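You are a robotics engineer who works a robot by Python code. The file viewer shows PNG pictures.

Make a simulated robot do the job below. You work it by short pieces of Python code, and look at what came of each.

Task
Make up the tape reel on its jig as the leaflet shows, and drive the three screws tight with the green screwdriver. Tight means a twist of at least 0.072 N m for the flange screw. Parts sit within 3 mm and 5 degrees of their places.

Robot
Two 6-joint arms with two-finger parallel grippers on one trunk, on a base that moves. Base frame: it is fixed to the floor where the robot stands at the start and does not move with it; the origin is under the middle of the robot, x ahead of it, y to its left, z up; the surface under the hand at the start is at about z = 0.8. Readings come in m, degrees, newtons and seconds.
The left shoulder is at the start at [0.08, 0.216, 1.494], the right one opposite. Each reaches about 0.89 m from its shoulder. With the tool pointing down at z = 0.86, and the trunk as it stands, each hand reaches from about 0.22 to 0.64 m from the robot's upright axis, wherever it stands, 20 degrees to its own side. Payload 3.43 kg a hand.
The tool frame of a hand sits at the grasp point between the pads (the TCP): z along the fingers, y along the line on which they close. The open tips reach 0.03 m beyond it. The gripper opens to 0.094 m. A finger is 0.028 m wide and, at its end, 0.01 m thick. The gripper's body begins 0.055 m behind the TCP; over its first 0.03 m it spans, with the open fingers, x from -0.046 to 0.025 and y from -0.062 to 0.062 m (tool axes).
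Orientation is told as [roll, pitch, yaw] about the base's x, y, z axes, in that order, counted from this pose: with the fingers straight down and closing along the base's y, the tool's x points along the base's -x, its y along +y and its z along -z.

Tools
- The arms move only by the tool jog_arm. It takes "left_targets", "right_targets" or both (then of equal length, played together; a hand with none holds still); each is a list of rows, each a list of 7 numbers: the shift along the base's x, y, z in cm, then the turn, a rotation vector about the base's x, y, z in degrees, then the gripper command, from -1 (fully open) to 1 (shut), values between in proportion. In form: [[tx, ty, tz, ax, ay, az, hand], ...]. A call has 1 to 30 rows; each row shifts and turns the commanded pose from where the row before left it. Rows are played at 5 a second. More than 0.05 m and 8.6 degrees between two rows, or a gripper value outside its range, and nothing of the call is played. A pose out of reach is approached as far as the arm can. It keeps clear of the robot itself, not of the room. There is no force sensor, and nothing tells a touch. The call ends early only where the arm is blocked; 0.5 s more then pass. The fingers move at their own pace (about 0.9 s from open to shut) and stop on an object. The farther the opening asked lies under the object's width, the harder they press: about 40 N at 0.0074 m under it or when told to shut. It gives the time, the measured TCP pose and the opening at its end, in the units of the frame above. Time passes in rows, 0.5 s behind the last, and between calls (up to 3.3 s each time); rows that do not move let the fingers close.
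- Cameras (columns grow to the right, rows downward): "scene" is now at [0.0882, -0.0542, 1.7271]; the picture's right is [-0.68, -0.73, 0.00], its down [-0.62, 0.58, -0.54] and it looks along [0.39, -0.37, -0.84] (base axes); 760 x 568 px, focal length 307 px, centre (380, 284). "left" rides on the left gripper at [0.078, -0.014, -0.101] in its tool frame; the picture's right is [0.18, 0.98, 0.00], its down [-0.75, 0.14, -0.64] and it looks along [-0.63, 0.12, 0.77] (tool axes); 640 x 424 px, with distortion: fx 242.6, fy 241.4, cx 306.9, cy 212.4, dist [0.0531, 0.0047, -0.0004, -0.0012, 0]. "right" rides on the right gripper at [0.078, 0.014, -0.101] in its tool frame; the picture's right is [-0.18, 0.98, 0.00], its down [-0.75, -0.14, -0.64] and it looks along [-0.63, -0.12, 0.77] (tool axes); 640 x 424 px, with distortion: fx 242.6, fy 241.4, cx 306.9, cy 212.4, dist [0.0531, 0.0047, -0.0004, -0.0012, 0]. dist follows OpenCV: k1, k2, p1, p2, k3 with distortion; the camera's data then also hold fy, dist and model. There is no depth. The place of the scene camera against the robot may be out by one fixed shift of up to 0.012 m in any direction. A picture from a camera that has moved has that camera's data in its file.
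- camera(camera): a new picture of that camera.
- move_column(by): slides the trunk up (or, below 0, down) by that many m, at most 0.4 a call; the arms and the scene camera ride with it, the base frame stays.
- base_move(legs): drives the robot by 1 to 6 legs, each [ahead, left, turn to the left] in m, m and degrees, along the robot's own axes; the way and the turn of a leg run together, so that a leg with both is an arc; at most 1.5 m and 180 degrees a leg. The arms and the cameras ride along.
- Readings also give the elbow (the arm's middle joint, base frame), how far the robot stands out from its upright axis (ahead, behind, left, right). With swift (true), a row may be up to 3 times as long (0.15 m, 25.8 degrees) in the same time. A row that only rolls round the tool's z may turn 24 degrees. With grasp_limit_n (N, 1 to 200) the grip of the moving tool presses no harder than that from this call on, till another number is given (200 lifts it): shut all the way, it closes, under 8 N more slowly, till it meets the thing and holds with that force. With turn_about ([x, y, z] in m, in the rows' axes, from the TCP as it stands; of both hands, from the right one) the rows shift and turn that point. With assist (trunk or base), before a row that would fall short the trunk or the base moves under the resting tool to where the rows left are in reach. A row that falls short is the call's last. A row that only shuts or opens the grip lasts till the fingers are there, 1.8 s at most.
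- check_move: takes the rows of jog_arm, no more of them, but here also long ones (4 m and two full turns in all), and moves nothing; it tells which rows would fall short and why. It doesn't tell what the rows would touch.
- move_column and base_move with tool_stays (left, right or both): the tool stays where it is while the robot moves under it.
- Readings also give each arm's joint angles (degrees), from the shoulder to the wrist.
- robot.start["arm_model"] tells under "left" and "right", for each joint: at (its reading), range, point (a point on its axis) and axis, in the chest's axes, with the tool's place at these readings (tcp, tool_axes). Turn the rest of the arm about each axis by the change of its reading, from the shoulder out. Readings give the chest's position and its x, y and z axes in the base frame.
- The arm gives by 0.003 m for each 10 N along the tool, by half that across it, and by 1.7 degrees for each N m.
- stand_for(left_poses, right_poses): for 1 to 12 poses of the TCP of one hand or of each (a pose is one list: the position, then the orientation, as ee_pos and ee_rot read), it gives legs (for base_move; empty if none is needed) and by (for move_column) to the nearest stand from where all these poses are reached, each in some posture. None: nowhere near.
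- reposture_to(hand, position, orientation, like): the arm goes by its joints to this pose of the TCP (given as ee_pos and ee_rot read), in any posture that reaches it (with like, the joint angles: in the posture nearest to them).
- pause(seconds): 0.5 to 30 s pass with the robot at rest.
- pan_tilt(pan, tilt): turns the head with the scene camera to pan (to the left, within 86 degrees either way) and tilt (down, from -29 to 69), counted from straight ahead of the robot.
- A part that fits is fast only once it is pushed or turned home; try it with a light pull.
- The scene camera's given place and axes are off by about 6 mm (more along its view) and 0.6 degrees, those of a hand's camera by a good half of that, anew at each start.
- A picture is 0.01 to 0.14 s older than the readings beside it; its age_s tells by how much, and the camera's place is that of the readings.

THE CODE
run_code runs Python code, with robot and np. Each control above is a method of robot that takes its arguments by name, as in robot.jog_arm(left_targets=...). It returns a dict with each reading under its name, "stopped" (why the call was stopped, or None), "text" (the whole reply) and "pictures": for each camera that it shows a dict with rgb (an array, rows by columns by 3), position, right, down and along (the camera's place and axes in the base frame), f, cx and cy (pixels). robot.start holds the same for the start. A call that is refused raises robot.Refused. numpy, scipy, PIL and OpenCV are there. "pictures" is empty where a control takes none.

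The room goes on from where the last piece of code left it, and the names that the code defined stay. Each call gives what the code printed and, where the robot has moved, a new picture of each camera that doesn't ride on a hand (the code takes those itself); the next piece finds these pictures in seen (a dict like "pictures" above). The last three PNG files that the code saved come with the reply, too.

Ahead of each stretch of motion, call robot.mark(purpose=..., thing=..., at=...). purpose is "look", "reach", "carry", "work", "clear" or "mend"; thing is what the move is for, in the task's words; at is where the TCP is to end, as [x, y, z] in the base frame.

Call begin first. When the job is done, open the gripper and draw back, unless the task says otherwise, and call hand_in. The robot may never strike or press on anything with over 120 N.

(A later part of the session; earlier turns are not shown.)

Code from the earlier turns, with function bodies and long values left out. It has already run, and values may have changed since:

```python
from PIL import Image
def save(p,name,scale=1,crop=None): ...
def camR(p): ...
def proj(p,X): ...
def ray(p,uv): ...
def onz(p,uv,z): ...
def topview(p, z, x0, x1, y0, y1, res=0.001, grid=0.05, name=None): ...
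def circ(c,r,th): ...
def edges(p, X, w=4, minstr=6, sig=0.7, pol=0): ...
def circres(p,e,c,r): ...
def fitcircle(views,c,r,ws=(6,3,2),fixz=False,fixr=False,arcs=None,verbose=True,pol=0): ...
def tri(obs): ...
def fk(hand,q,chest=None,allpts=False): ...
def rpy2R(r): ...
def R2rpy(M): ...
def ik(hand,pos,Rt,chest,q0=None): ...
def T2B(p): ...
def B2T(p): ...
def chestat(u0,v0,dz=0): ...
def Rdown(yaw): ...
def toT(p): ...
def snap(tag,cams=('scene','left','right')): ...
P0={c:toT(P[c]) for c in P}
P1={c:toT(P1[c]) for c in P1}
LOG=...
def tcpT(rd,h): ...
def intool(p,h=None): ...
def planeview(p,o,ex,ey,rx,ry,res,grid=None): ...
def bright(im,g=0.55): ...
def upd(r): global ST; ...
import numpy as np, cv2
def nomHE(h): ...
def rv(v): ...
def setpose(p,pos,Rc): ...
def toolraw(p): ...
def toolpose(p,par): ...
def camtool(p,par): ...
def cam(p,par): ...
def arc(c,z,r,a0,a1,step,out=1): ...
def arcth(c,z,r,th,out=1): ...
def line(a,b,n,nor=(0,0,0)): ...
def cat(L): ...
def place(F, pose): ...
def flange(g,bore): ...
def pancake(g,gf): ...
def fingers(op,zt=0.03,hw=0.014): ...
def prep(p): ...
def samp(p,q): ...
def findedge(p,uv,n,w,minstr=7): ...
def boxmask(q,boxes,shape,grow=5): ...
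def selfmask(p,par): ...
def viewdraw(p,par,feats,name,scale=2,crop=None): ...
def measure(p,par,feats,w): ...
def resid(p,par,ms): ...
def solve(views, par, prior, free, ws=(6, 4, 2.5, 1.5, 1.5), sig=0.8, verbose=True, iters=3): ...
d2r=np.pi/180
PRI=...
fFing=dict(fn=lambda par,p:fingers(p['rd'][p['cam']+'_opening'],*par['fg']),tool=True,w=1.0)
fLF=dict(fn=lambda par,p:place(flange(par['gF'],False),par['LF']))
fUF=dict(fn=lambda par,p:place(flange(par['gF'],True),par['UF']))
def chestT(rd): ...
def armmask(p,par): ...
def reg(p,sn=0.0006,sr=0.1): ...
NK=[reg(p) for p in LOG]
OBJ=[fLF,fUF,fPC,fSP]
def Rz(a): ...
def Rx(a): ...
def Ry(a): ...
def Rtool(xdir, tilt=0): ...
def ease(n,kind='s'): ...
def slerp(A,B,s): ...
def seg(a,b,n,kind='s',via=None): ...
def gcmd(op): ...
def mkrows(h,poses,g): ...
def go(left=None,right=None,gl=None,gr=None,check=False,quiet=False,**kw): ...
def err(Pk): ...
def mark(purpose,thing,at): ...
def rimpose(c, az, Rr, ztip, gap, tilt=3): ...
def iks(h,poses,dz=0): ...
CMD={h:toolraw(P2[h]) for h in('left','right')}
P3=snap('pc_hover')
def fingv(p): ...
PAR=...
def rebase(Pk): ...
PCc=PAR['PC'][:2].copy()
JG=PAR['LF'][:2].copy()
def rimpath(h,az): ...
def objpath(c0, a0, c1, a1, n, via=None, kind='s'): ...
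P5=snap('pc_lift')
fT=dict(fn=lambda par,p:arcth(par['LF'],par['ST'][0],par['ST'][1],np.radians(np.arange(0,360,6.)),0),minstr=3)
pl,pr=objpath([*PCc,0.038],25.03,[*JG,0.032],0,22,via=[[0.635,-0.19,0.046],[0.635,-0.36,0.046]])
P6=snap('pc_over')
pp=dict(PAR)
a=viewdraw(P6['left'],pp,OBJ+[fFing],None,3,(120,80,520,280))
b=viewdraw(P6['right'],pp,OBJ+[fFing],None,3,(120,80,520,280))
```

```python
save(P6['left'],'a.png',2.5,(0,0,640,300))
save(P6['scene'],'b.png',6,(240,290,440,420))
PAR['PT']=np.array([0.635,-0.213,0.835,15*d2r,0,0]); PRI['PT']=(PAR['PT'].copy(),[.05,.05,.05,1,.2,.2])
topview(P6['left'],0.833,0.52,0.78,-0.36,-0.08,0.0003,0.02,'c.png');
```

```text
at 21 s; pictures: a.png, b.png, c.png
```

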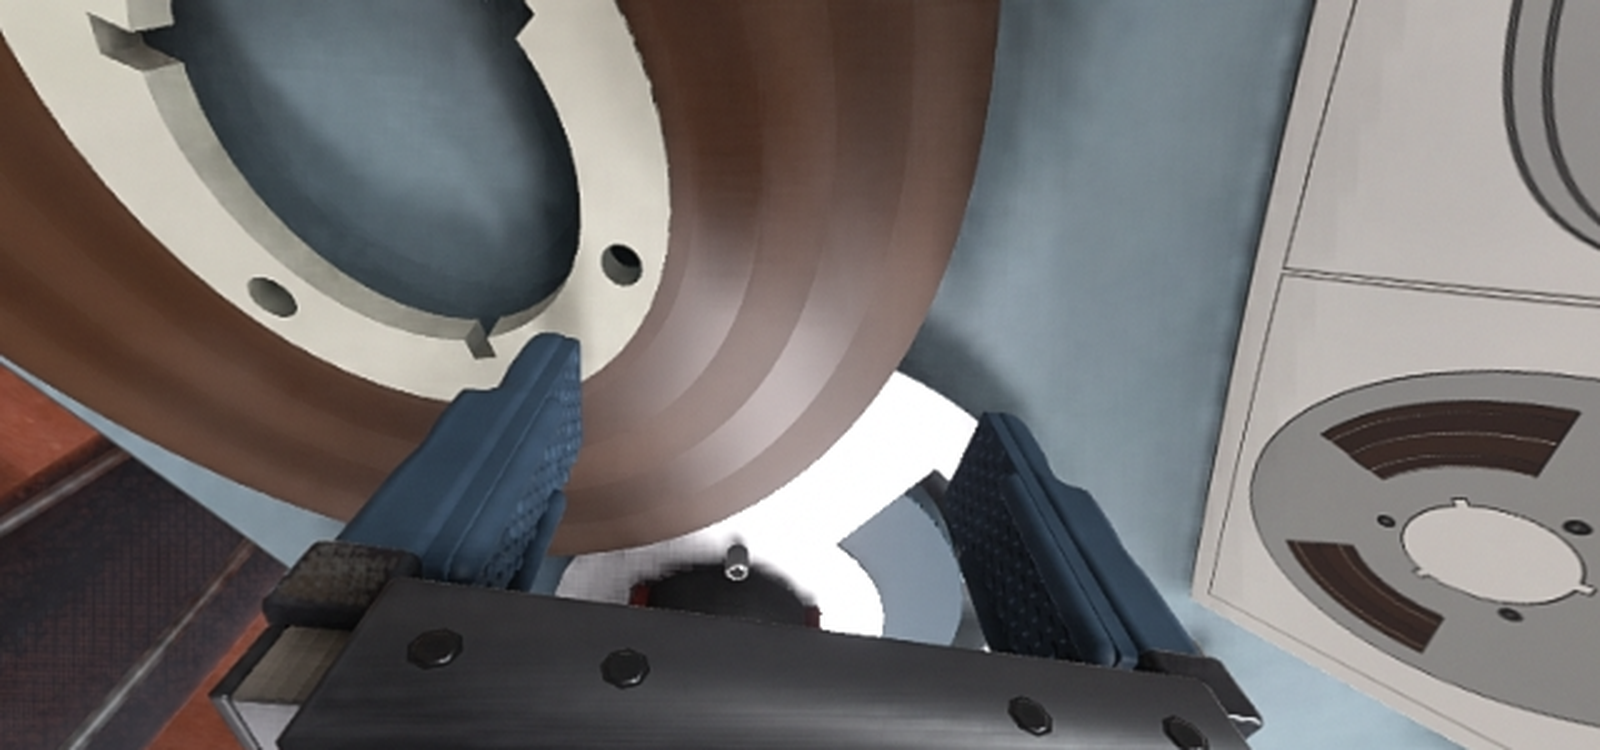

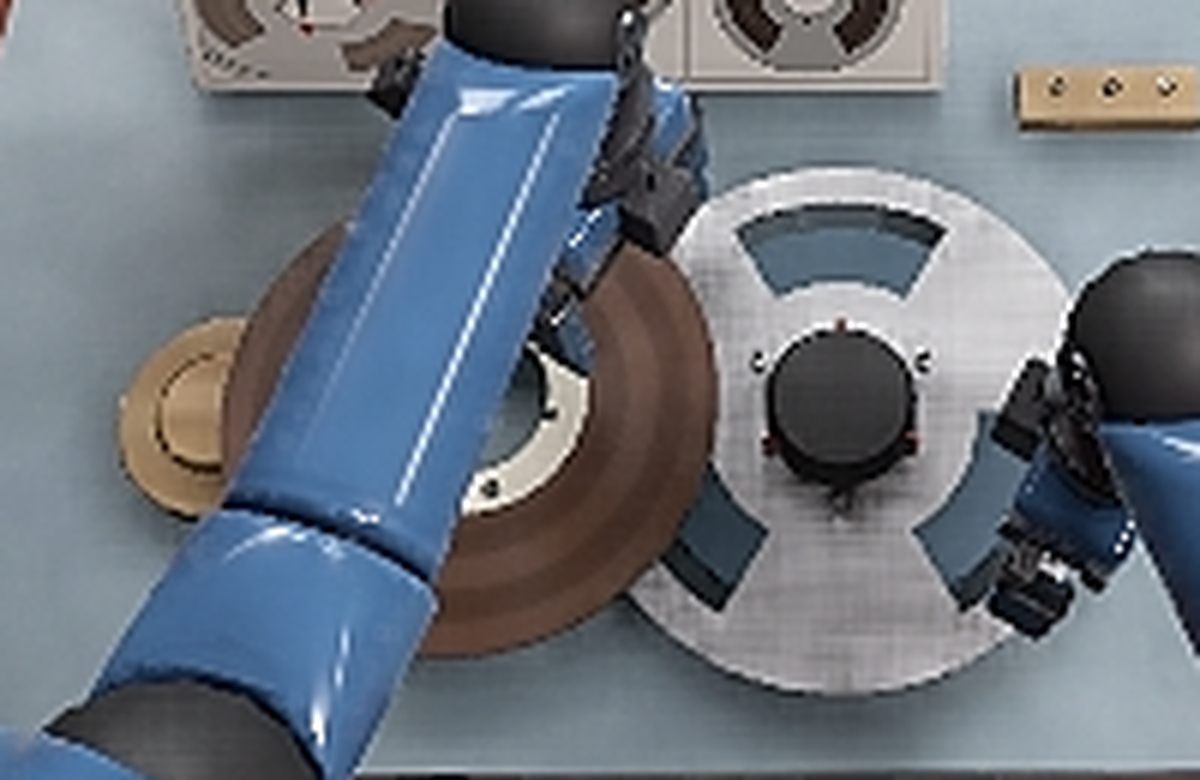

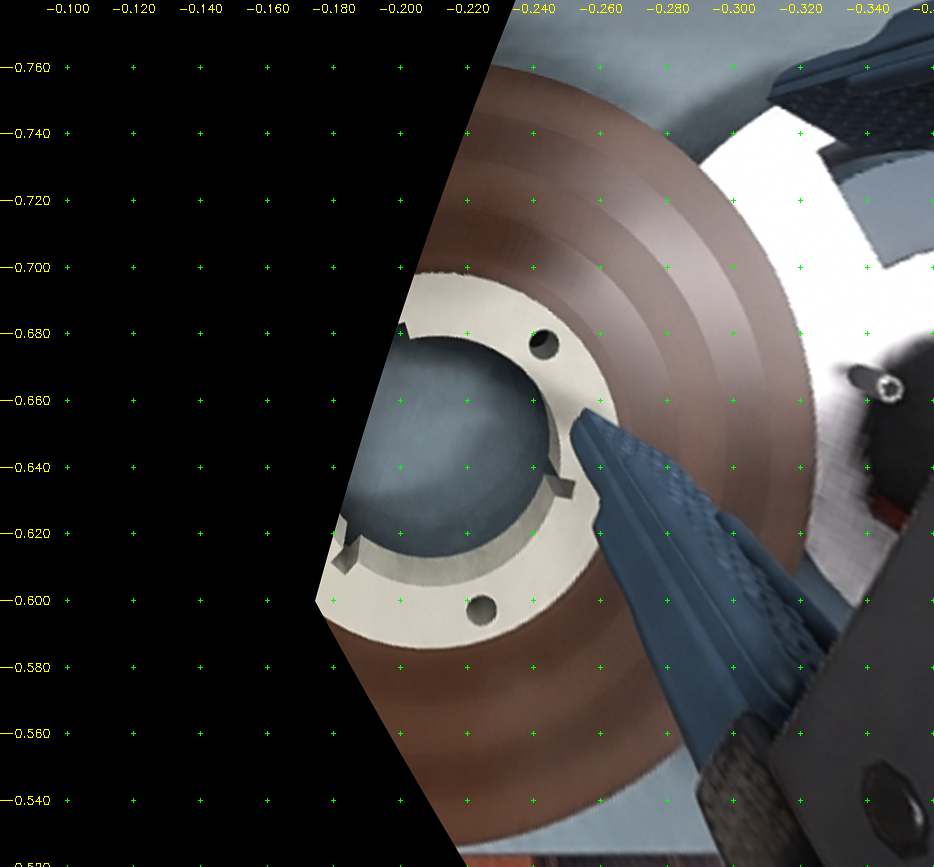

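```python
PAR['PT']=np.array([0.642,-0.2105,0.833,15*d2r,0.045,0]); PRI['PT']=(PAR['PT'].copy(),[.05,.05,.05,1,.2,.2])
fPT=dict(fn=lambda par,p:place(pancake(par['gP'],par['gF']),par['PT']))
def notunder(key,Rr):
    def vis(par,p,X,q):
        c=par[key]; d=X-q['position']; t=(c[2]-q['position'][2])/d[:,2]; Y=q['position']+d*t[:,None]
        return np.linalg.norm(Y[:,:2]-c[:2],axis=1)>Rr
    return vis
fLF2=dict(fLF,vis=notunder('PT',0.128))
pp=solve([(P6['left'],[fPT,fLF2]),(P6['scene'],[fPT,fLF2,fUF]),(P6['right'],[fLF2,fUF])],PAR,PRI,['PT','n_pc_over_left','n_pc_over_right','n_pc_over_scene'],ws=(10,7,5,3,2,1.5),verbose=2)
PAR=pp; print(np.degrees(PAR['PT'][3:]))
viewdraw(P6['left'],PAR,[fPT,fLF],'a.png',2,(0,0,640,300)); viewdraw(P6['scene'],PAR,[fPT,fLF],'b.png',6,(240,290,440,420));
X=place(arcth((0,0),-0.009,0.122,np.radians(np.arange(0,360,30.))),PAR['PT'])[0]; print(np.round(X*1000,1))
```

```text
pc_over/l:165,0.19 pc_over/s:280,0.10 pc_over/r:78,0.23
PT [637.26, -212.97, 830.79, 290.39, 39.74, -0.69] +- [0.31, 0.29, 0.34, 3.98, 2.59, 1.83]
n_pc_over_left [-0.09, 0.46, -0.11, 0.3, 0.09, -0.18] +- [0.29, 0.27, 0.29, 0.87, 0.87, 0.87]
n_pc_over_right [-0.34, -1.17, 0.0, -0.29, 0.47, -1.72] +- [0.18, 0.11, 0.22, 0.83, 0.82, 0.74]
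n_pc_over_scene [0.02, -0.04, -0.06, -0.12, -0.05, -0.01] +- [0.28, 0.28, 0.29, 0.41, 0.36, 0.66]
[16.63835631  2.27679082 -0.03975116]
[[ 754.2 -177.7  823.3]
 [ 721.  -124.   825.4]
 [ 665.5  -94.   826.5]
 [ 602.3  -95.8  826.4]
 [ 548.6 -128.9  825.1]
 [ 518.6 -184.4  822.8]
 [ 520.4 -247.5  820.3]
 [ 553.5 -301.2  818.2]
 [ 609.1 -331.2  817.1]
 [ 672.2 -329.4  817.2]
 [ 726.  -296.3  818.5]
 [ 756.  -240.8  820.8]]
at 21 s; pictures: a.png, b.png
```

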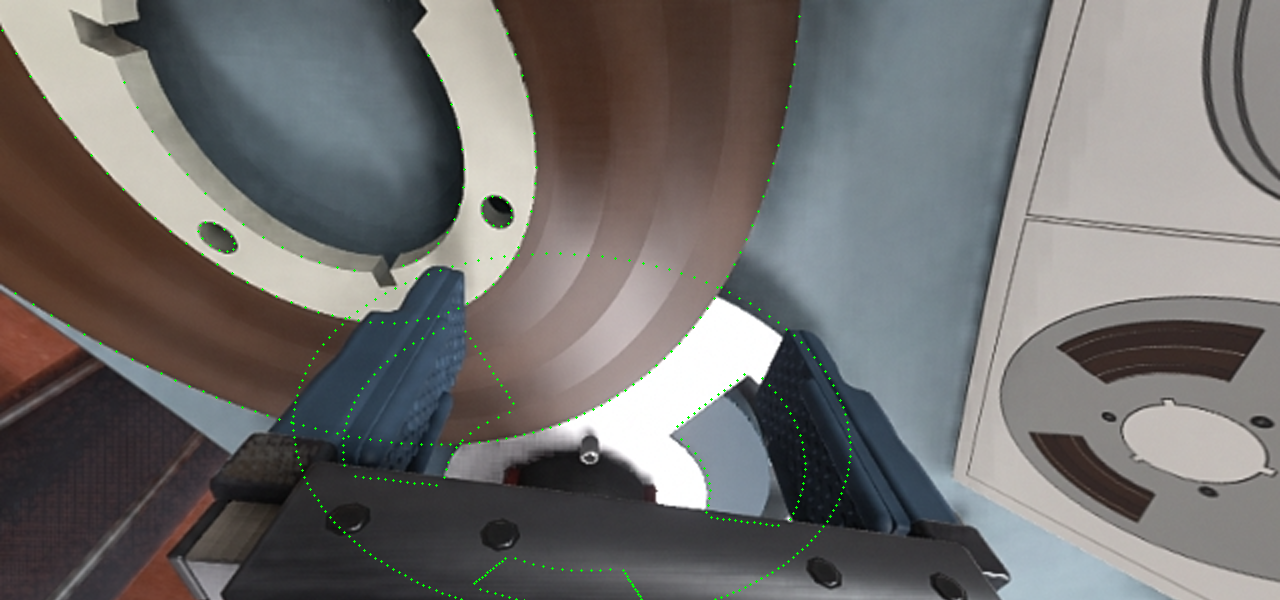

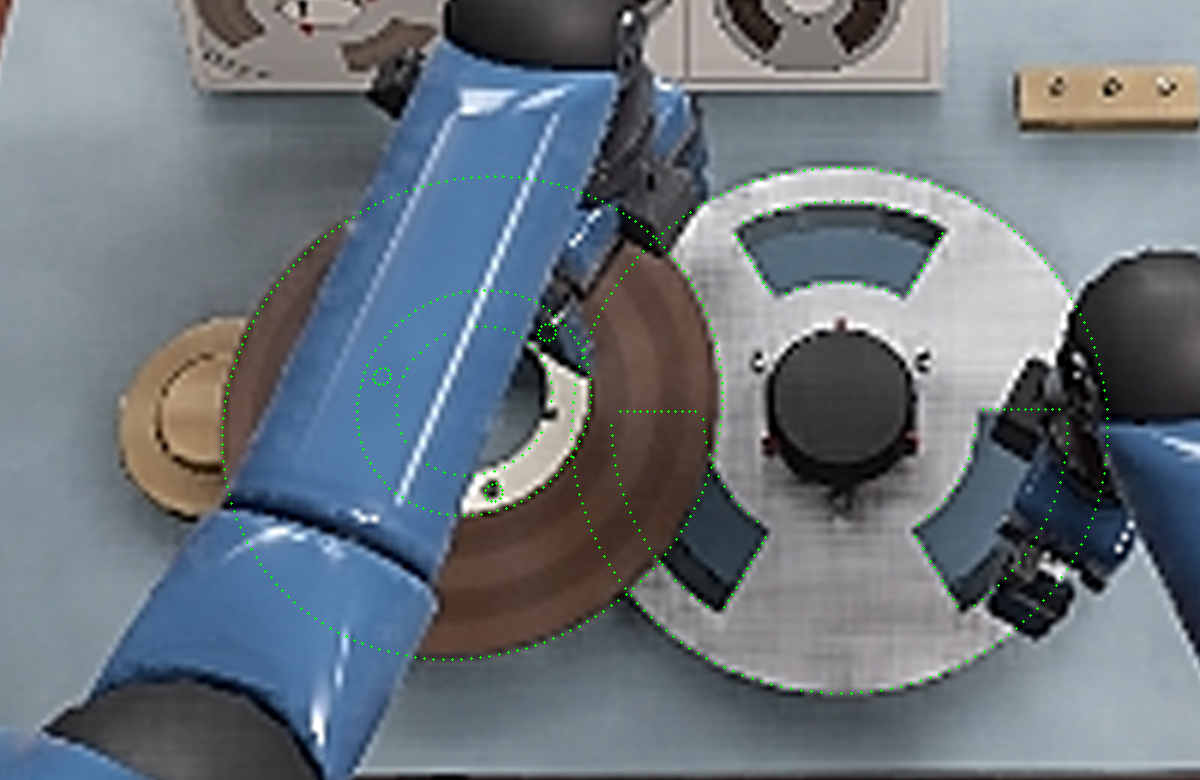

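```python
def objR(par): return rv([par[4],par[5],0]) if len(par)>4 else np.eye(3)
def rimT(par,az,Rr,dz,gap,tilt=2.5):
    p,M=rimpose((0,0),az,Rr,dz,gap,tilt); A=objR(par); return par[:3]+A@p,A@M
# leaflet plane
tl,_=tri([(P1['scene'],(180+260/3,90+270/3)),(P3['scene'],(190+199/3,190+79/3)),(P0['scene'],(250+118/4,130+192/4))]); print('leaflet top',tl, onz(cam(P3['scene'],PAR),(190+250/3,190+346/3),0.8))
rebase(P6)
PT=PAR['PT'].copy()
gl_=rimT(PT,42,.122,-0.0095,.005); gr_=rimT(PT,222,.122,-0.0085,.003)
pl=seg(CMD['left'],gl_,14,via=[[0.72,-0.22,0.905],gl_[0]+[0.012,0.012,0.05],gl_[0]+[0.006,0.006,0.03]])
pr=seg(CMD['right'],gr_,14,via=[[0.55,-0.44,0.895],gr_[0]+[-0.008,-0.008,0.05],gr_[0]+[-0.003,-0.003,0.03]])
for (p,M),(p2,M2) in zip(pl,pr):
    o=[]
    for pp_,MM in((p,M),(p2,M2)):
        c=np.array([pp_+MM@[-.014,s*.047,.03] for s in(-1,1)]); o.append(np.round(np.c_[np.linalg.norm(c[:,:2]-PT[:2],axis=1),c[:,2]]*1000).ravel())
    print(o)
iks('left',[gl_,rimpose(JG,25.4,.122,.819,0)]); iks('right',[gr_,rimpose(JG,205.4,.122,.819,0)])
go(pl,pr,check=True)
```

```text
leaflet top [ 0.97684161 -0.03413369  1.0819555 ] [ 0.82348986 -0.03685941  0.8       ]
[array([ 60., 852., 142., 852.]), array([296., 852., 266., 852.])]
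[array([ 50., 855., 136., 856.]), array([286., 854., 258., 854.])]
[array([ 36., 860., 129., 860.]), array([269., 856., 242., 857.])]
[array([ 30., 864., 122., 864.]), array([246., 859., 221., 860.])]
[array([ 46., 867., 118., 867.]), array([218., 861., 198., 862.])]
[array([ 71., 868., 121., 867.]), array([189., 861., 175., 862.])]
[array([ 94., 866., 127., 865.]), array([164., 858., 157., 860.])]
[array([112., 861., 132., 860.]), array([146., 853., 145., 855.])]
[array([122., 854., 134., 852.]), array([134., 847., 137., 849.])]
[array([127., 846., 134., 844.]), array([128., 839., 132., 841.])]
[array([128., 839., 132., 836.]), array([125., 831., 129., 833.])]
[array([128., 832., 129., 829.]), array([125., 824., 126., 827.])]
[array([127., 827., 127., 825.]), array([124., 819., 125., 822.])]
[array([127., 826., 127., 823.]), array([124., 818., 125., 821.])]
left [ 0.736 -0.125  0.854] [   6   13    0   67   -1  -82 -144] 0.0
left [ 0.751 -0.338  0.848] [ -20   23    0   52    2  -77 -135] 0.0
right [ 0.54  -0.301  0.848] [-53   2   0  80   1 -78  11] 0.0
right [ 0.519 -0.448  0.848] [-38 -16   0  98  -1 -79  13] 0.0
max step [(np.float64(2.85), np.float64(1.94), 14), (np.float64(3.23), np.float64(1.95), 14)]
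every row is in reach
at 21 s; pictures: scene
```

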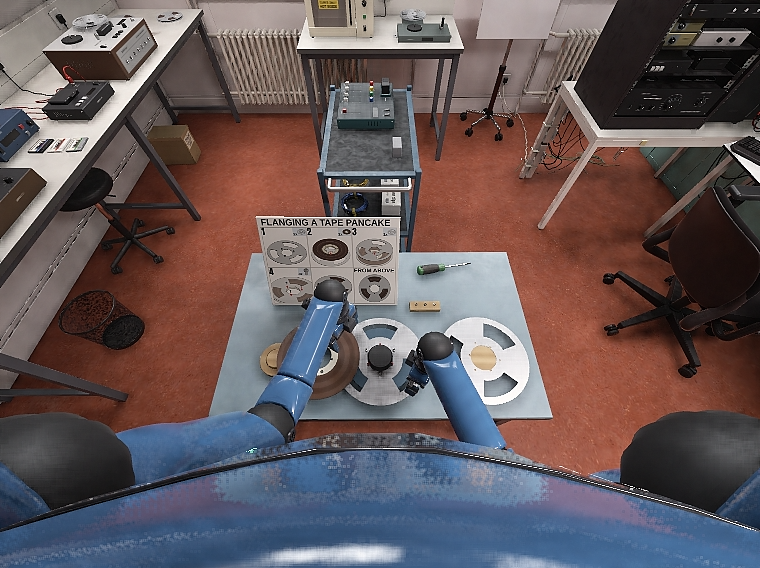

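```python
gr_=rimT(PT,222,.122,-0.0078,.004)
pr=seg(CMD['right'],gr_,14,via=[[0.55,-0.44,0.895],gr_[0]+[-0.010,-0.010,0.05],gr_[0]+[-0.005,-0.005,0.03]])
mark('mend','the tape pancake',gr_[0])
r=go(pl,pr)
P7=snap('pc_re'); err(P7)
for p in P7.values(): NK.append(reg(p,0.0006,0.08))
a=viewdraw(P7['left'],PAR,[fPT,fLF,fFing],None,3,(120,80,520,280)); b=viewdraw(P7['right'],PAR,[fPT,fLF,fFing],None,3,(120,80,520,280))
Image.fromarray(np.vstack([a,b])).save('a.png')
viewdraw(P7['scene'],PAR,[fPT,fLF],'b.png',6,(240,290,440,420));
```

```text
left t 23.8 read-cmd mm [ 0.8 -0.1  0.6] deg [-0.21  0.29  0.45] open 0.0938 q [6.5, 13.8, 0.0, 66.2, -0.6, -82.1, -143.9]
right t 23.8 read-cmd mm [-0.1 -0.6  1. ] deg [-0.4  -0.7   0.04] open 0.0939 q [-53.8, 2.1, 0.0, 80.4, 0.1, -78.0, 11.7]
left pos [ 736.12 -125.39  853.96] cam-cmd mm [ 0.1  -0.5  -0.28] deg [-0.21  0.23  0.44]
right pos [ 538.15 -301.03  849.19] cam-cmd mm [-1.06  1.    0.44] deg [-0.36 -0.65  0.03]
at 24 s; pictures: scene, a.png, b.png
```

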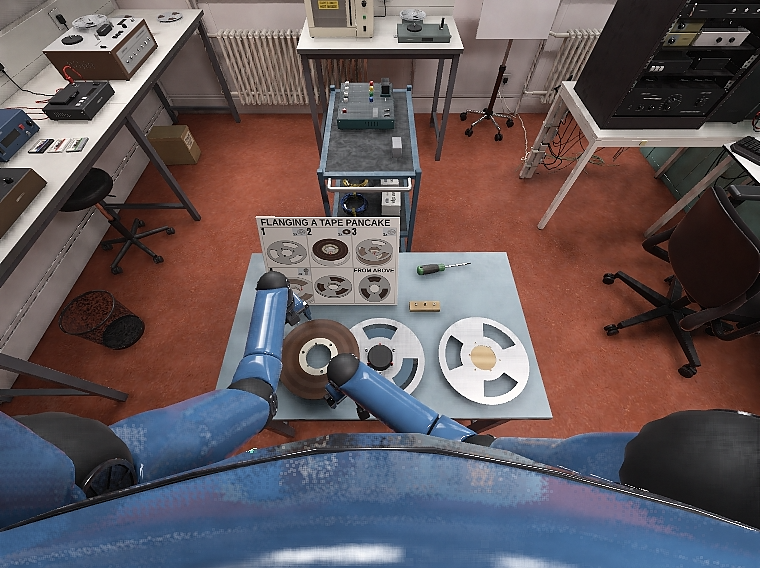

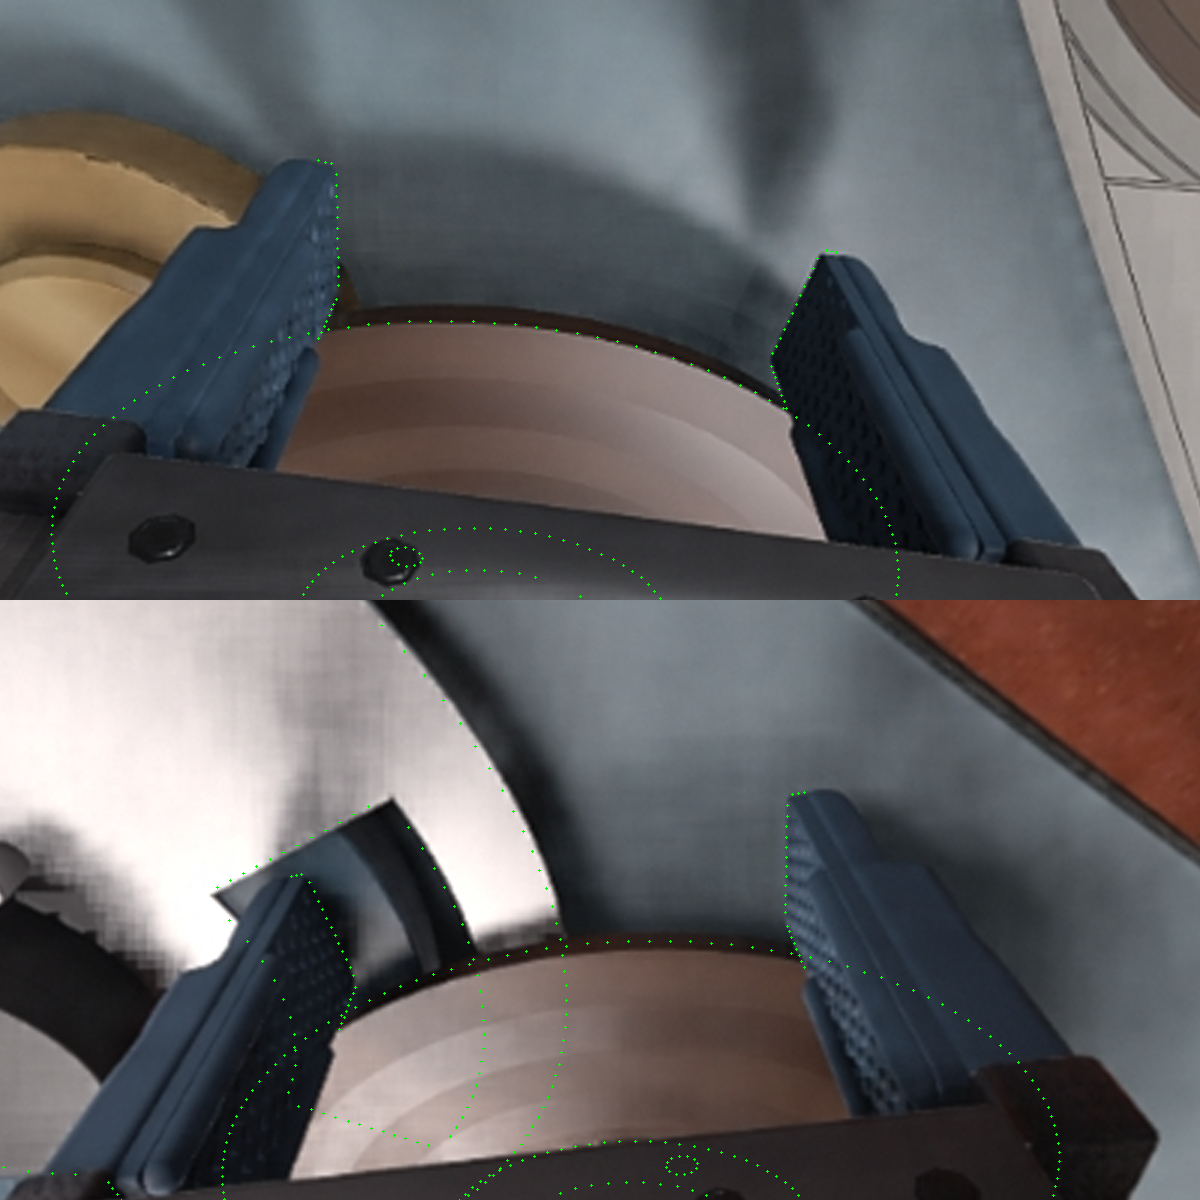

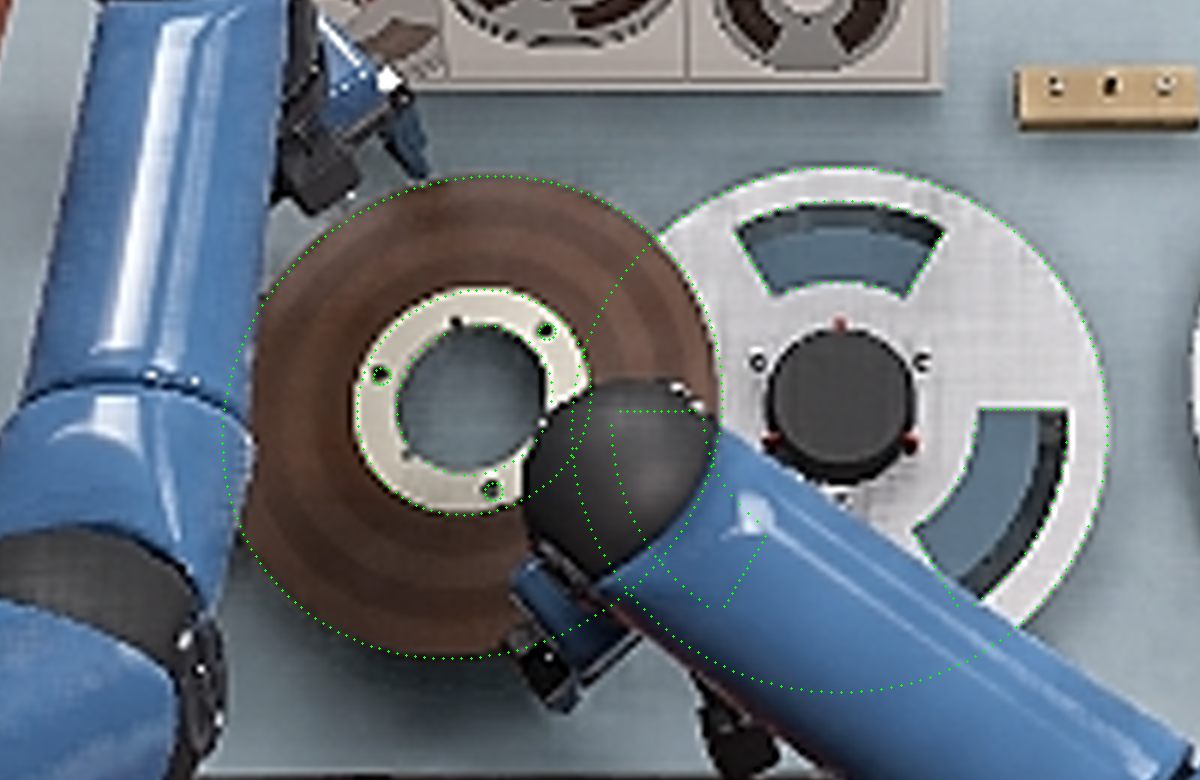

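```python
def tipz(Pk,key,Rr=.122):
    for h in('left','right'):
        p,M=toolpose(Pk[h],PAR); c=np.array([p+M@[x,s*.0469,.03] for s in(-1,1) for x in(-.014,.014)])
        l=(c-PAR[key][:3])@objR(PAR[key]); print(h,'gap',np.round((np.linalg.norm(l[::2,:2],axis=1)-Rr)*1000,1),'z under top',np.round(-l[::2,2]*1000,1),'world z',np.round(c[:,2]*1000,1))
fTT=dict(fn=lambda par,p:place(arcth((0,0),-par['gP'][1],par['gP'][0],np.radians(np.arange(0,360,1.)),0),par['PT']))
def F(p):
    t=p['tag']
    if t in('start','mid','stand','pc_hover'): return OBJ+fingv(p)
    if t in('pc_grip','pc_lift'): return [fLF,fUF] if p['cam']!='left' else []
    if t in('pc_over','pc_re'): return [fPT,fLF2,fUF]+([fTT] if t=='pc_re' and p['cam']!='scene' else [])
for p in LOG[9:]: PRI['n_%s_%s'%(p['tag'],p['cam'])]=(0,[.0005]*3+[.06*d2r]*3)
PRI['PT']=(PAR['PT'].copy(),[.05,.05,.05,1,.2,.2])
views=[(p,F(p)) for p in LOG if F(p)]
PAR=solve(views,PAR,PRI,['he_left','he_right','he_scene','gF','gP','LF','UF','PC','PT','b_start','b_mid','b_stand']+NK,ws=(4,3,2,1.5),iters=2,verbose=2)
tipz(P7,'PT')
```

```text
start/s:279,0.10 mid/s:598,0.10 start/l:167,0.10 mid/l:604,0.10 start/r:393,0.10 mid/r:260,0.10 stand/s:495,0.10 stand/l:136,0.10 stand/r:199,0.10 pc_hover/s:489,0.10 pc_hover/l:106,0.11 pc_hover/r:175,0.10 pc_grip/s:222,0.10 pc_grip/r:42,0.11 pc_lift/s:234,0.10 pc_lift/r:47,0.10 pc_over/s:281,0.10 pc_over/l:168,0.19 pc_over/r:78,0.10 pc_re/s:510,0.10 pc_re/l:42,0.09 pc_re/r:87,0.09
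he_left [-3.19, -1.35, 1.46, 2.95, -3.58, 0.59] +- [0.23, 0.19, 0.18, 1.02, 1.5, 0.95]
he_right [0.01, 3.72, 3.27, 10.45, 4.66, -0.07] +- [0.18, 0.16, 0.17, 0.84, 1.16, 0.88]
he_scene [0.65, 11.87, 5.78, 3.6, -5.69, -2.36] +- [1.33, 2.22, 0.7, 2.3, 1.38, 0.82]
gF [133.47, 67.92, 113.7, 521.63, 37.93, 47.89, 2.56] +- [0.11, 0.11, 0.1, 0.76, 0.07, 0.11, 0.2]
gP [121.65, 2.51, 56.95, 4.39] +- [0.14, 0.22, 0.07, 0.08]
LF [634.87, -393.34, 817.04, -1.04] +- [0.24, 0.21, 0.28, 1.15]
UF [635.06, -703.3, 819.0, -697.9] +- [0.4, 0.33, 0.32, 1.32]
PC [634.64, -84.0, 828.34, 436.57] +- [0.28, 0.3, 0.33, 3.26]
PT [638.03, -211.56, 831.35, 289.67, 42.36, -0.99] +- [0.3, 0.26, 0.38, 3.7, 2.64, 2.18]
b_start [-0.25, -0.22, -0.52, -0.59, -0.21, -2.35] +- [0.5, 0.44, 0.34, 0.75, 0.81, 1.3]
b_mid [-0.37, 1.68, -0.05, 0.13, -0.38, -0.44] +- [0.46, 0.42, 0.31, 0.69, 0.79, 0.93]
b_stand [-0.24, 0.59, 0.02, -0.28, 0.02, 0.47] +- [0.36, 0.34, 0.26, 0.75, 0.84, 0.68]
n_start_scene [-0.05, 0.15, -0.06, 0.97, 0.52, 0.53] +- [0.39, 0.38, 0.39, 0.75, 0.62, 0.95]
n_mid_scene [0.05, -0.15, 0.02, -0.9, -0.41, -0.54] +- [0.38, 0.38, 0.36, 0.63, 0.61, 0.78]
n_start_left [-0.03, -0.09, 0.06, -0.19, -0.06, -0.1] +- [0.35, 0.36, 0.37, 0.97, 0.97, 0.98]
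n_mid_left [0.16, -0.11, -0.11, 0.28, -0.56, 0.4] +- [0.34, 0.33, 0.29, 0.88, 0.95, 0.84]
n_start_right [0.08, -0.06, -0.34, -0.71, -0.21, -0.26] +- [0.35, 0.35, 0.31, 0.85, 0.95, 0.99]
n_mid_right [-0.2, 0.27, 0.05, 0.28, 0.09, 0.5] +- [0.34, 0.34, 0.34, 0.86, 0.94, 0.85]
n_stand_scene [0.05, -0.06, 0.02, -0.2, -0.29, -0.27] +- [0.38, 0.38, 0.37, 0.6, 0.6, 0.76]
n_stand_left [-0.14, 0.22, -0.09, 0.17, 0.14, 0.31] +- [0.33, 0.32, 0.36, 0.95, 0.99, 0.87]
n_stand_right [-0.06, 0.22, 0.1, 0.24, 0.06, 0.36] +- [0.34, 0.33, 0.34, 0.93, 0.98, 0.95]
n_pc_hover_scene [-0.03, 0.04, 0.07, 0.18, -0.01, -0.07] +- [0.45, 0.46, 0.42, 0.58, 0.59, 0.67]
n_pc_hover_left [0.13, 0.07, -0.04, 0.04, -0.08, 0.02] +- [0.35, 0.44, 0.43, 1.03, 1.04, 1.02]
n_pc_hover_right [-0.19, -0.38, 0.16, 0.13, 0.01, 0.47] +- [0.26, 0.24, 0.34, 0.98, 1.0, 0.83]
n_pc_grip_scene [-0.02, 0.03, 0.01, 0.07, 0.04, 0.02] +- [0.46, 0.46, 0.48, 0.63, 0.61, 0.85]
n_pc_grip_left [0.0, 0.0, 0.0, 0.0, 0.0, 0.0] +- [0.5, 0.5, 0.5, 1.05, 1.05, 1.05]
n_pc_grip_right [0.55, 0.01, 0.41, -0.11, -0.2, 0.44] +- [0.32, 0.23, 0.38, 1.04, 1.03, 1.0]
n_pc_lift_scene [-0.0, 0.05, 0.01, 0.1, -0.03, 0.2] +- [0.46, 0.46, 0.48, 0.63, 0.61, 0.85]
n_pc_lift_left [0.0, 0.0, 0.0, 0.0, 0.0, 0.0] +- [0.5, 0.5, 0.5, 1.05, 1.05, 1.05]
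n_pc_lift_right [-0.27, -0.24, -0.15, 0.0, 0.18, -0.23] +- [0.32, 0.23, 0.41, 1.03, 1.02, 1.0]
n_pc_over_scene [0.02, 0.01, -0.02, 0.07, -0.06, -0.01] +- [0.46, 0.46, 0.45, 0.62, 0.6, 0.79]
n_pc_over_left [0.24, 1.33, 0.12, 0.64, 0.29, -0.33] +- [0.31, 0.3, 0.36, 1.02, 1.02, 1.03]
n_pc_over_right [-0.4, -0.85, -0.13, 0.04, 0.33, -1.09] +- [0.32, 0.26, 0.33, 1.01, 1.0, 0.9]
n_pc_re_scene [0.04, 0.01, -0.1, -0.05, -0.05, 0.11] +- [0.45, 0.46, 0.44, 0.6, 0.59, 0.72]
n_pc_re_left [-0.05, 0.23, -0.11, -0.03, -0.04, -0.12] +- [0.4, 0.42, 0.47, 1.04, 1.05, 1.03]
n_pc_re_right [0.25, -0.93, 0.34, -0.48, -0.46, -0.14] +- [0.29, 0.24, 0.32, 1.0, 0.92, 0.89]
left gap [2.2 3.6] z under top [10.6 10.4] world z [825.5 824.9 822.8 822.2]
right gap [5.6 5.4] z under top [6.5 7.9] world z [819.9 817.8 821.4 819.3]
at 24 s; pictures: none, as the robot has not moved
```

```python
_snap0=snap
def snap(tag,cams=('scene','left','right')):
    out=_snap0(tag,cams)
    for p in out.values():
        p['cmd']={h:(CMD[h][0].copy(),CMD[h][1].copy()) for h in CMD}; NK.append(reg(p,0.0007,0.08))
    return out
def shift(h,d,n,kind='s'): return seg(CMD[h],(CMD[h][0]+np.array(d,float),CMD[h][1]),n,kind)
A=objR(PAR['PT']); e=A@Rz(42)[:,0]
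mark('mend','the tape pancake',CMD['right'][0]+e*0.012)
r=go(shift('left',-e*0.0094,6),shift('right',e*0.012+[0,0,-0.001],6))
P8=snap('pc_re_grip'); err(P8); tipz(P8,'PT')
a=viewdraw(P8['left'],PAR,[fPT,fLF,fFing],None,3,(120,80,520,280)); b=viewdraw(P8['right'],PAR,[fPT,fLF,fFing],None,3,(120,80,520,280))
Image.fromarray(np.vstack([a,b])).save('a.png')
```

```text
left t 25.0 read-cmd mm [4.2 3.  1.4] deg [ 0.24 -0.52 -0.15] open 0.0938 q [5.9, 12.5, 0.0, 68.3, -1.0, -82.0, -143.7]
right t 25.0 read-cmd mm [-4.6 -3.4  2. ] deg [-1.43 -0.   -0.07] open 0.094 q [-53.7, 3.8, 0.0, 78.3, 0.0, -78.9, 11.6]
left pos [ 730.92 -129.    855.72] cam-cmd mm [1.89 2.17 1.76] deg [ 0.36 -0.57 -0.12]
right pos [ 543.6  -298.71  848.75] cam-cmd mm [-4.53 -4.7   0.65] deg [-1.5   0.    0.02]
left gap [-2.5 -2.5] z under top [8.9 8.6] world z [827.1 826.9 824.5 824.4]
right gap [ 1.1 -0. ] z under top [7.5 9.5] world z [819.1 817.6 820.  818.5]
at 25 s; pictures: scene, a.png
```

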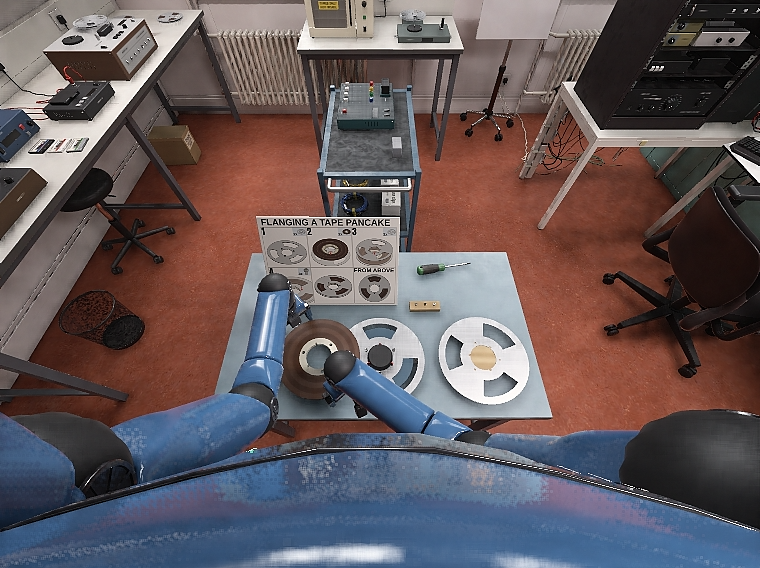

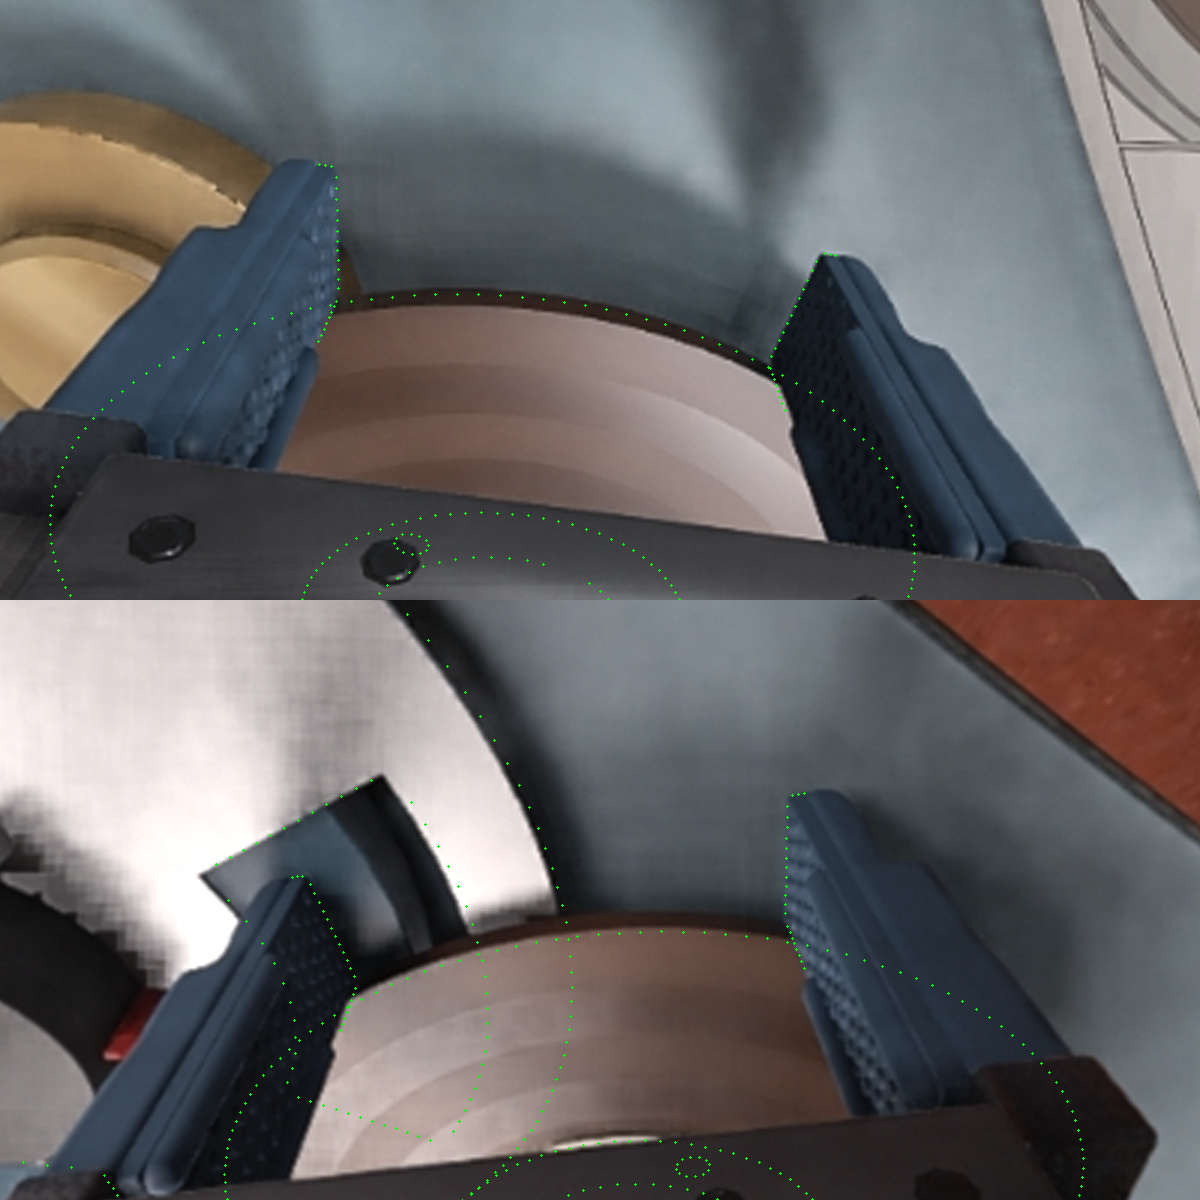

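```python
# radii of the visible bands on the tape, from the earlier close picture
q=cam(P6['left'],PAR); rr=np.arange(0.058,0.122,0.0002); ths=np.radians(np.arange(-75,-35,1.))
prof=[]
for r_ in rr:
    X=place(arcth((0,0),-PAR['gP'][1],r_,ths),PAR['PT'])[0]; prof.append(samp(P6['left'],proj(q,X)).mean())
g=np.abs(np.gradient(prof)); from scipy.signal import find_peaks
pk=find_peaks(g,height=0.6,distance=15)[0]; print(rr[pk],g[pk])
PAR['gB']=np.array([r_ for r_ in rr[pk] if 0.062<r_<0.118]); PRI['gB']=(PAR['gB'].copy(),0.001)
def pcfeats(key):
    a=dict(fn=lambda par,p:place(pancake(par['gP'],par['gF']),par[key]))
    b=dict(fn=lambda par,p:place(arcth((0,0),-par['gP'][1],par['gP'][0],np.radians(np.arange(0,360,1.)),0),par[key]))
    c=dict(fn=lambda par,p:place(cat([arcth((0,0),-par['gP'][1],r_,np.radians(np.arange(0,360,2.)),0) for r_ in par['gB']]),par[key]),minstr=3.5,w=0.7)
    return a,b,c
def fitpc(Pk,key,init,ws=(5,3,2,1.5),extra=[],sig=[.01,.01,.01,.05,.03,.03],verbose=2):
    global PAR
    PAR[key]=np.array(init,float); PRI[key]=(PAR[key].copy(),sig)
    a,b,c=pcfeats(key); lf=dict(fLF,vis=notunder(key,0.126))
    vs=[(p,[a,lf,fUF] if p['cam']=='scene' else [a,b,c,lf,fUF]) for p in Pk.values()]
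    PAR=solve(vs,PAR,PRI,[key]+['n_%s_%s'%(p['tag'],p['cam']) for p in Pk.values()]+extra,ws=ws,verbose=verbose)
    a_=viewdraw(Pk['left'],PAR,[b,c,a,fLF,fFing],None,3,(120,80,520,280)); b_=viewdraw(Pk['right'],PAR,[b,c,a,fLF,fFing],None,3,(120,80,520,280))
    Image.fromarray(np.vstack([a_,b_])).save('a.png')
    print('deg',np.round(np.degrees(PAR[key][3:]),2))
fitpc(P8,'P8',PAR['PT']+[-0.001,-0.001,0,0,0,0]); tipz(P8,'P8',.1218); err(P8)
```

```text
[0.062  0.0768 0.0918 0.1068 0.1216] [1.5630188 2.755352  3.436798  1.8143883 7.3799896]
pc_re_grip/s:498,0.10 pc_re_grip/l:133,0.11 pc_re_grip/r:167,0.10
P8 [637.2, -212.36, 831.58, 293.93, 44.02, -10.61] +- [0.44, 0.35, 0.48, 20.33, 5.64, 4.88]
n_pc_re_grip_scene [0.05, 0.04, -0.12, 0.1, -0.16, 0.19] +- [0.61, 0.61, 0.56, 0.66, 0.67, 0.83]
n_pc_re_grip_left [0.62, 0.48, 0.1, -0.14, 0.11, 0.03] +- [0.46, 0.48, 0.58, 1.38, 1.38, 1.37]
n_pc_re_grip_right [-1.23, 0.74, -0.04, 0.16, -0.93, -0.5] +- [0.25, 0.14, 0.32, 1.28, 1.07, 0.92]
deg [16.84  2.52 -0.61]
left gap [-0.6 -0.6] z under top [9.8 9.9] world z [827.2 827.  824.6 824.5]
right gap [0.2 0. ] z under top [7.1 8.6] world z [819.1 817.6 819.9 818.4]
left pos [ 731.54 -128.52  855.83] cam-cmd mm [2.51 2.66 1.87] deg [ 0.36 -0.56 -0.12]
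right pos [ 542.37 -297.97  848.71] cam-cmd mm [-5.76 -3.96  0.61] deg [-1.49 -0.05 -0.01]
at 25 s; pictures: a.png
```

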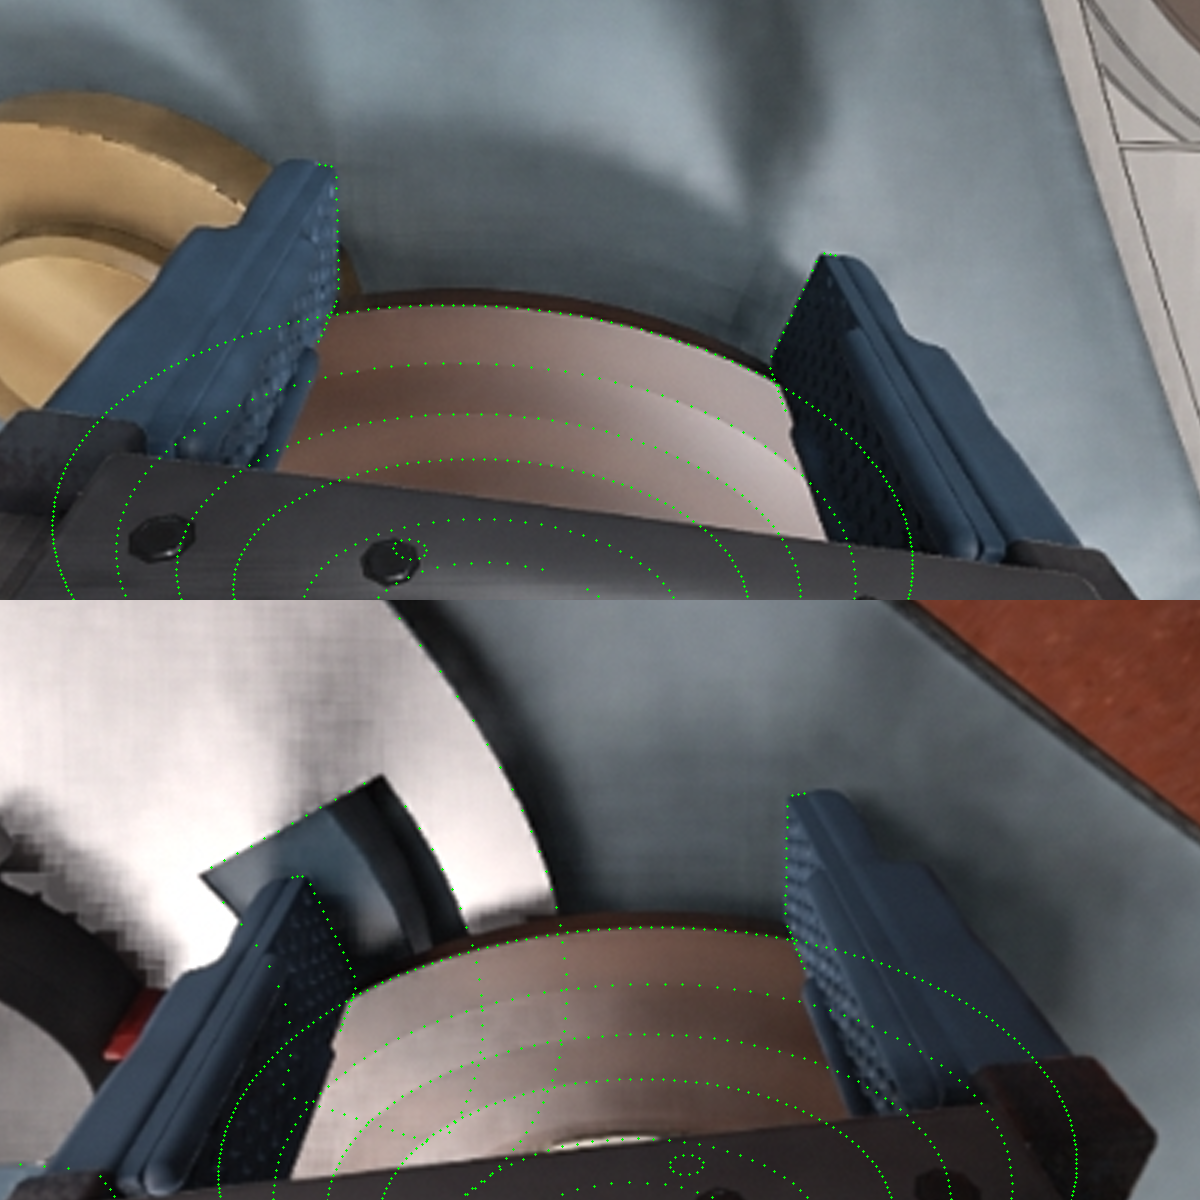

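```python
def objpose(par): return par[:3].copy(), objR(par)@rv([0,0,par[3]])
def rigid(o0,o1,n,kind='s',via=None):
    ob=seg(o0,o1,n,kind,via); out={}
    for h in('left','right'):
        p,M=CMD[h]; pl_=o0[1].T@(p-o0[0]); Ml=o0[1].T@M
        out[h]=[(c+A@pl_,A@Ml) for c,A in ob]
    return out['left'],out['right']
_ease0=ease
def ease(n,kind='s'):
    if kind=='trap':
        k=max(2,min(4,n//3)); v=np.minimum(1,np.minimum(np.arange(1,n+1),np.arange(n,0,-1))/(k+1.)); return np.cumsum(v)/v.sum()
    return _ease0(n,kind)
o0=objpose(PAR['P8']); o1=(np.array([o0[0][0],o0[0][1],0.8615]),Rz(16.6))
pl,pr=rigid(o0,o1,10,'trap')
mark('mend','the tape pancake',pr[-1][0])
r=go(pl,pr)
P9=snap('pc_re_lift'); err(P9)
fitpc(P9,'P9',[*o1[0][:2],0.859,16.6*d2r,0,0],ws=(7,5,3,2,1.5)); tipz(P9,'P9',.1218); err(P9)
def cmpimg(Pa,Pb,name='b.png'):
    rows=[]
    for h in('left','right'):
        rows.append(np.hstack([cv2.resize(Pk[h]['rgb'][150:230,215:405],None,fx=4,fy=4,interpolation=cv2.INTER_CUBIC) for Pk in(Pa,Pb)]))
    Image.fromarray(bright(np.vstack(rows),0.7)).save(name)
cmpimg(P8,P9)
```

```text
left t 27.3 read-cmd mm [ 5.9  3.  -0.3] deg [ 0.59 -0.66 -0.36] open 0.0938 q [6.9, 12.0, 0.0, 73.5, 1.1, -87.3, -145.3]
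right t 27.3 read-cmd mm [-3.3 -2.4 -4.1] deg [-0.83  0.48  0.05] open 0.0938 q [-54.0, 4.2, 0.0, 83.4, -0.3, -86.6, 12.1]
left pos [ 732.03 -129.4   879.07] cam-cmd mm [ 2.43  1.28 -0.24] deg [ 0.67 -0.73 -0.16]
right pos [ 545.36 -295.96  879.05] cam-cmd mm [-2.63 -3.16 -3.5 ] deg [-0.86  0.59  0.03]
pc_re_lift/s:462,0.10 pc_re_lift/l:131,0.13 pc_re_lift/r:201,0.11
P9 [638.21, -211.98, 858.74, 280.61, 19.69, 2.16] +- [0.43, 0.34, 0.49, 20.13, 5.52, 4.78]
n_pc_re_lift_scene [0.06, 0.03, -0.05, 0.14, -0.18, 0.0] +- [0.61, 0.62, 0.57, 0.66, 0.67, 0.84]
n_pc_re_lift_left [0.84, 0.87, 0.12, -0.25, 0.2, -0.03] +- [0.47, 0.49, 0.58, 1.38, 1.38, 1.37]
n_pc_re_lift_right [-1.51, 0.1, -0.02, 0.22, -1.37, 0.09] +- [0.18, 0.14, 0.27, 1.24, 0.99, 0.87]
deg [16.08  1.13  0.12]
left gap [-1.5 -1.1] z under top [10.9  9.7] world z [849.9 848.9 849.6 848.5]
right gap [-0.6 -0.5] z under top [7.4 9. ] world z [849.3 848.9 849.2 848.7]
left pos [ 732.87 -128.53  879.18] cam-cmd mm [ 3.27  2.15 -0.13] deg [ 0.65 -0.72 -0.16]
right pos [ 543.85 -295.86  879.03] cam-cmd mm [-4.14 -3.05 -3.52] deg [-0.85  0.51  0.04]
at 27 s; pictures: scene, a.png, b.png
```

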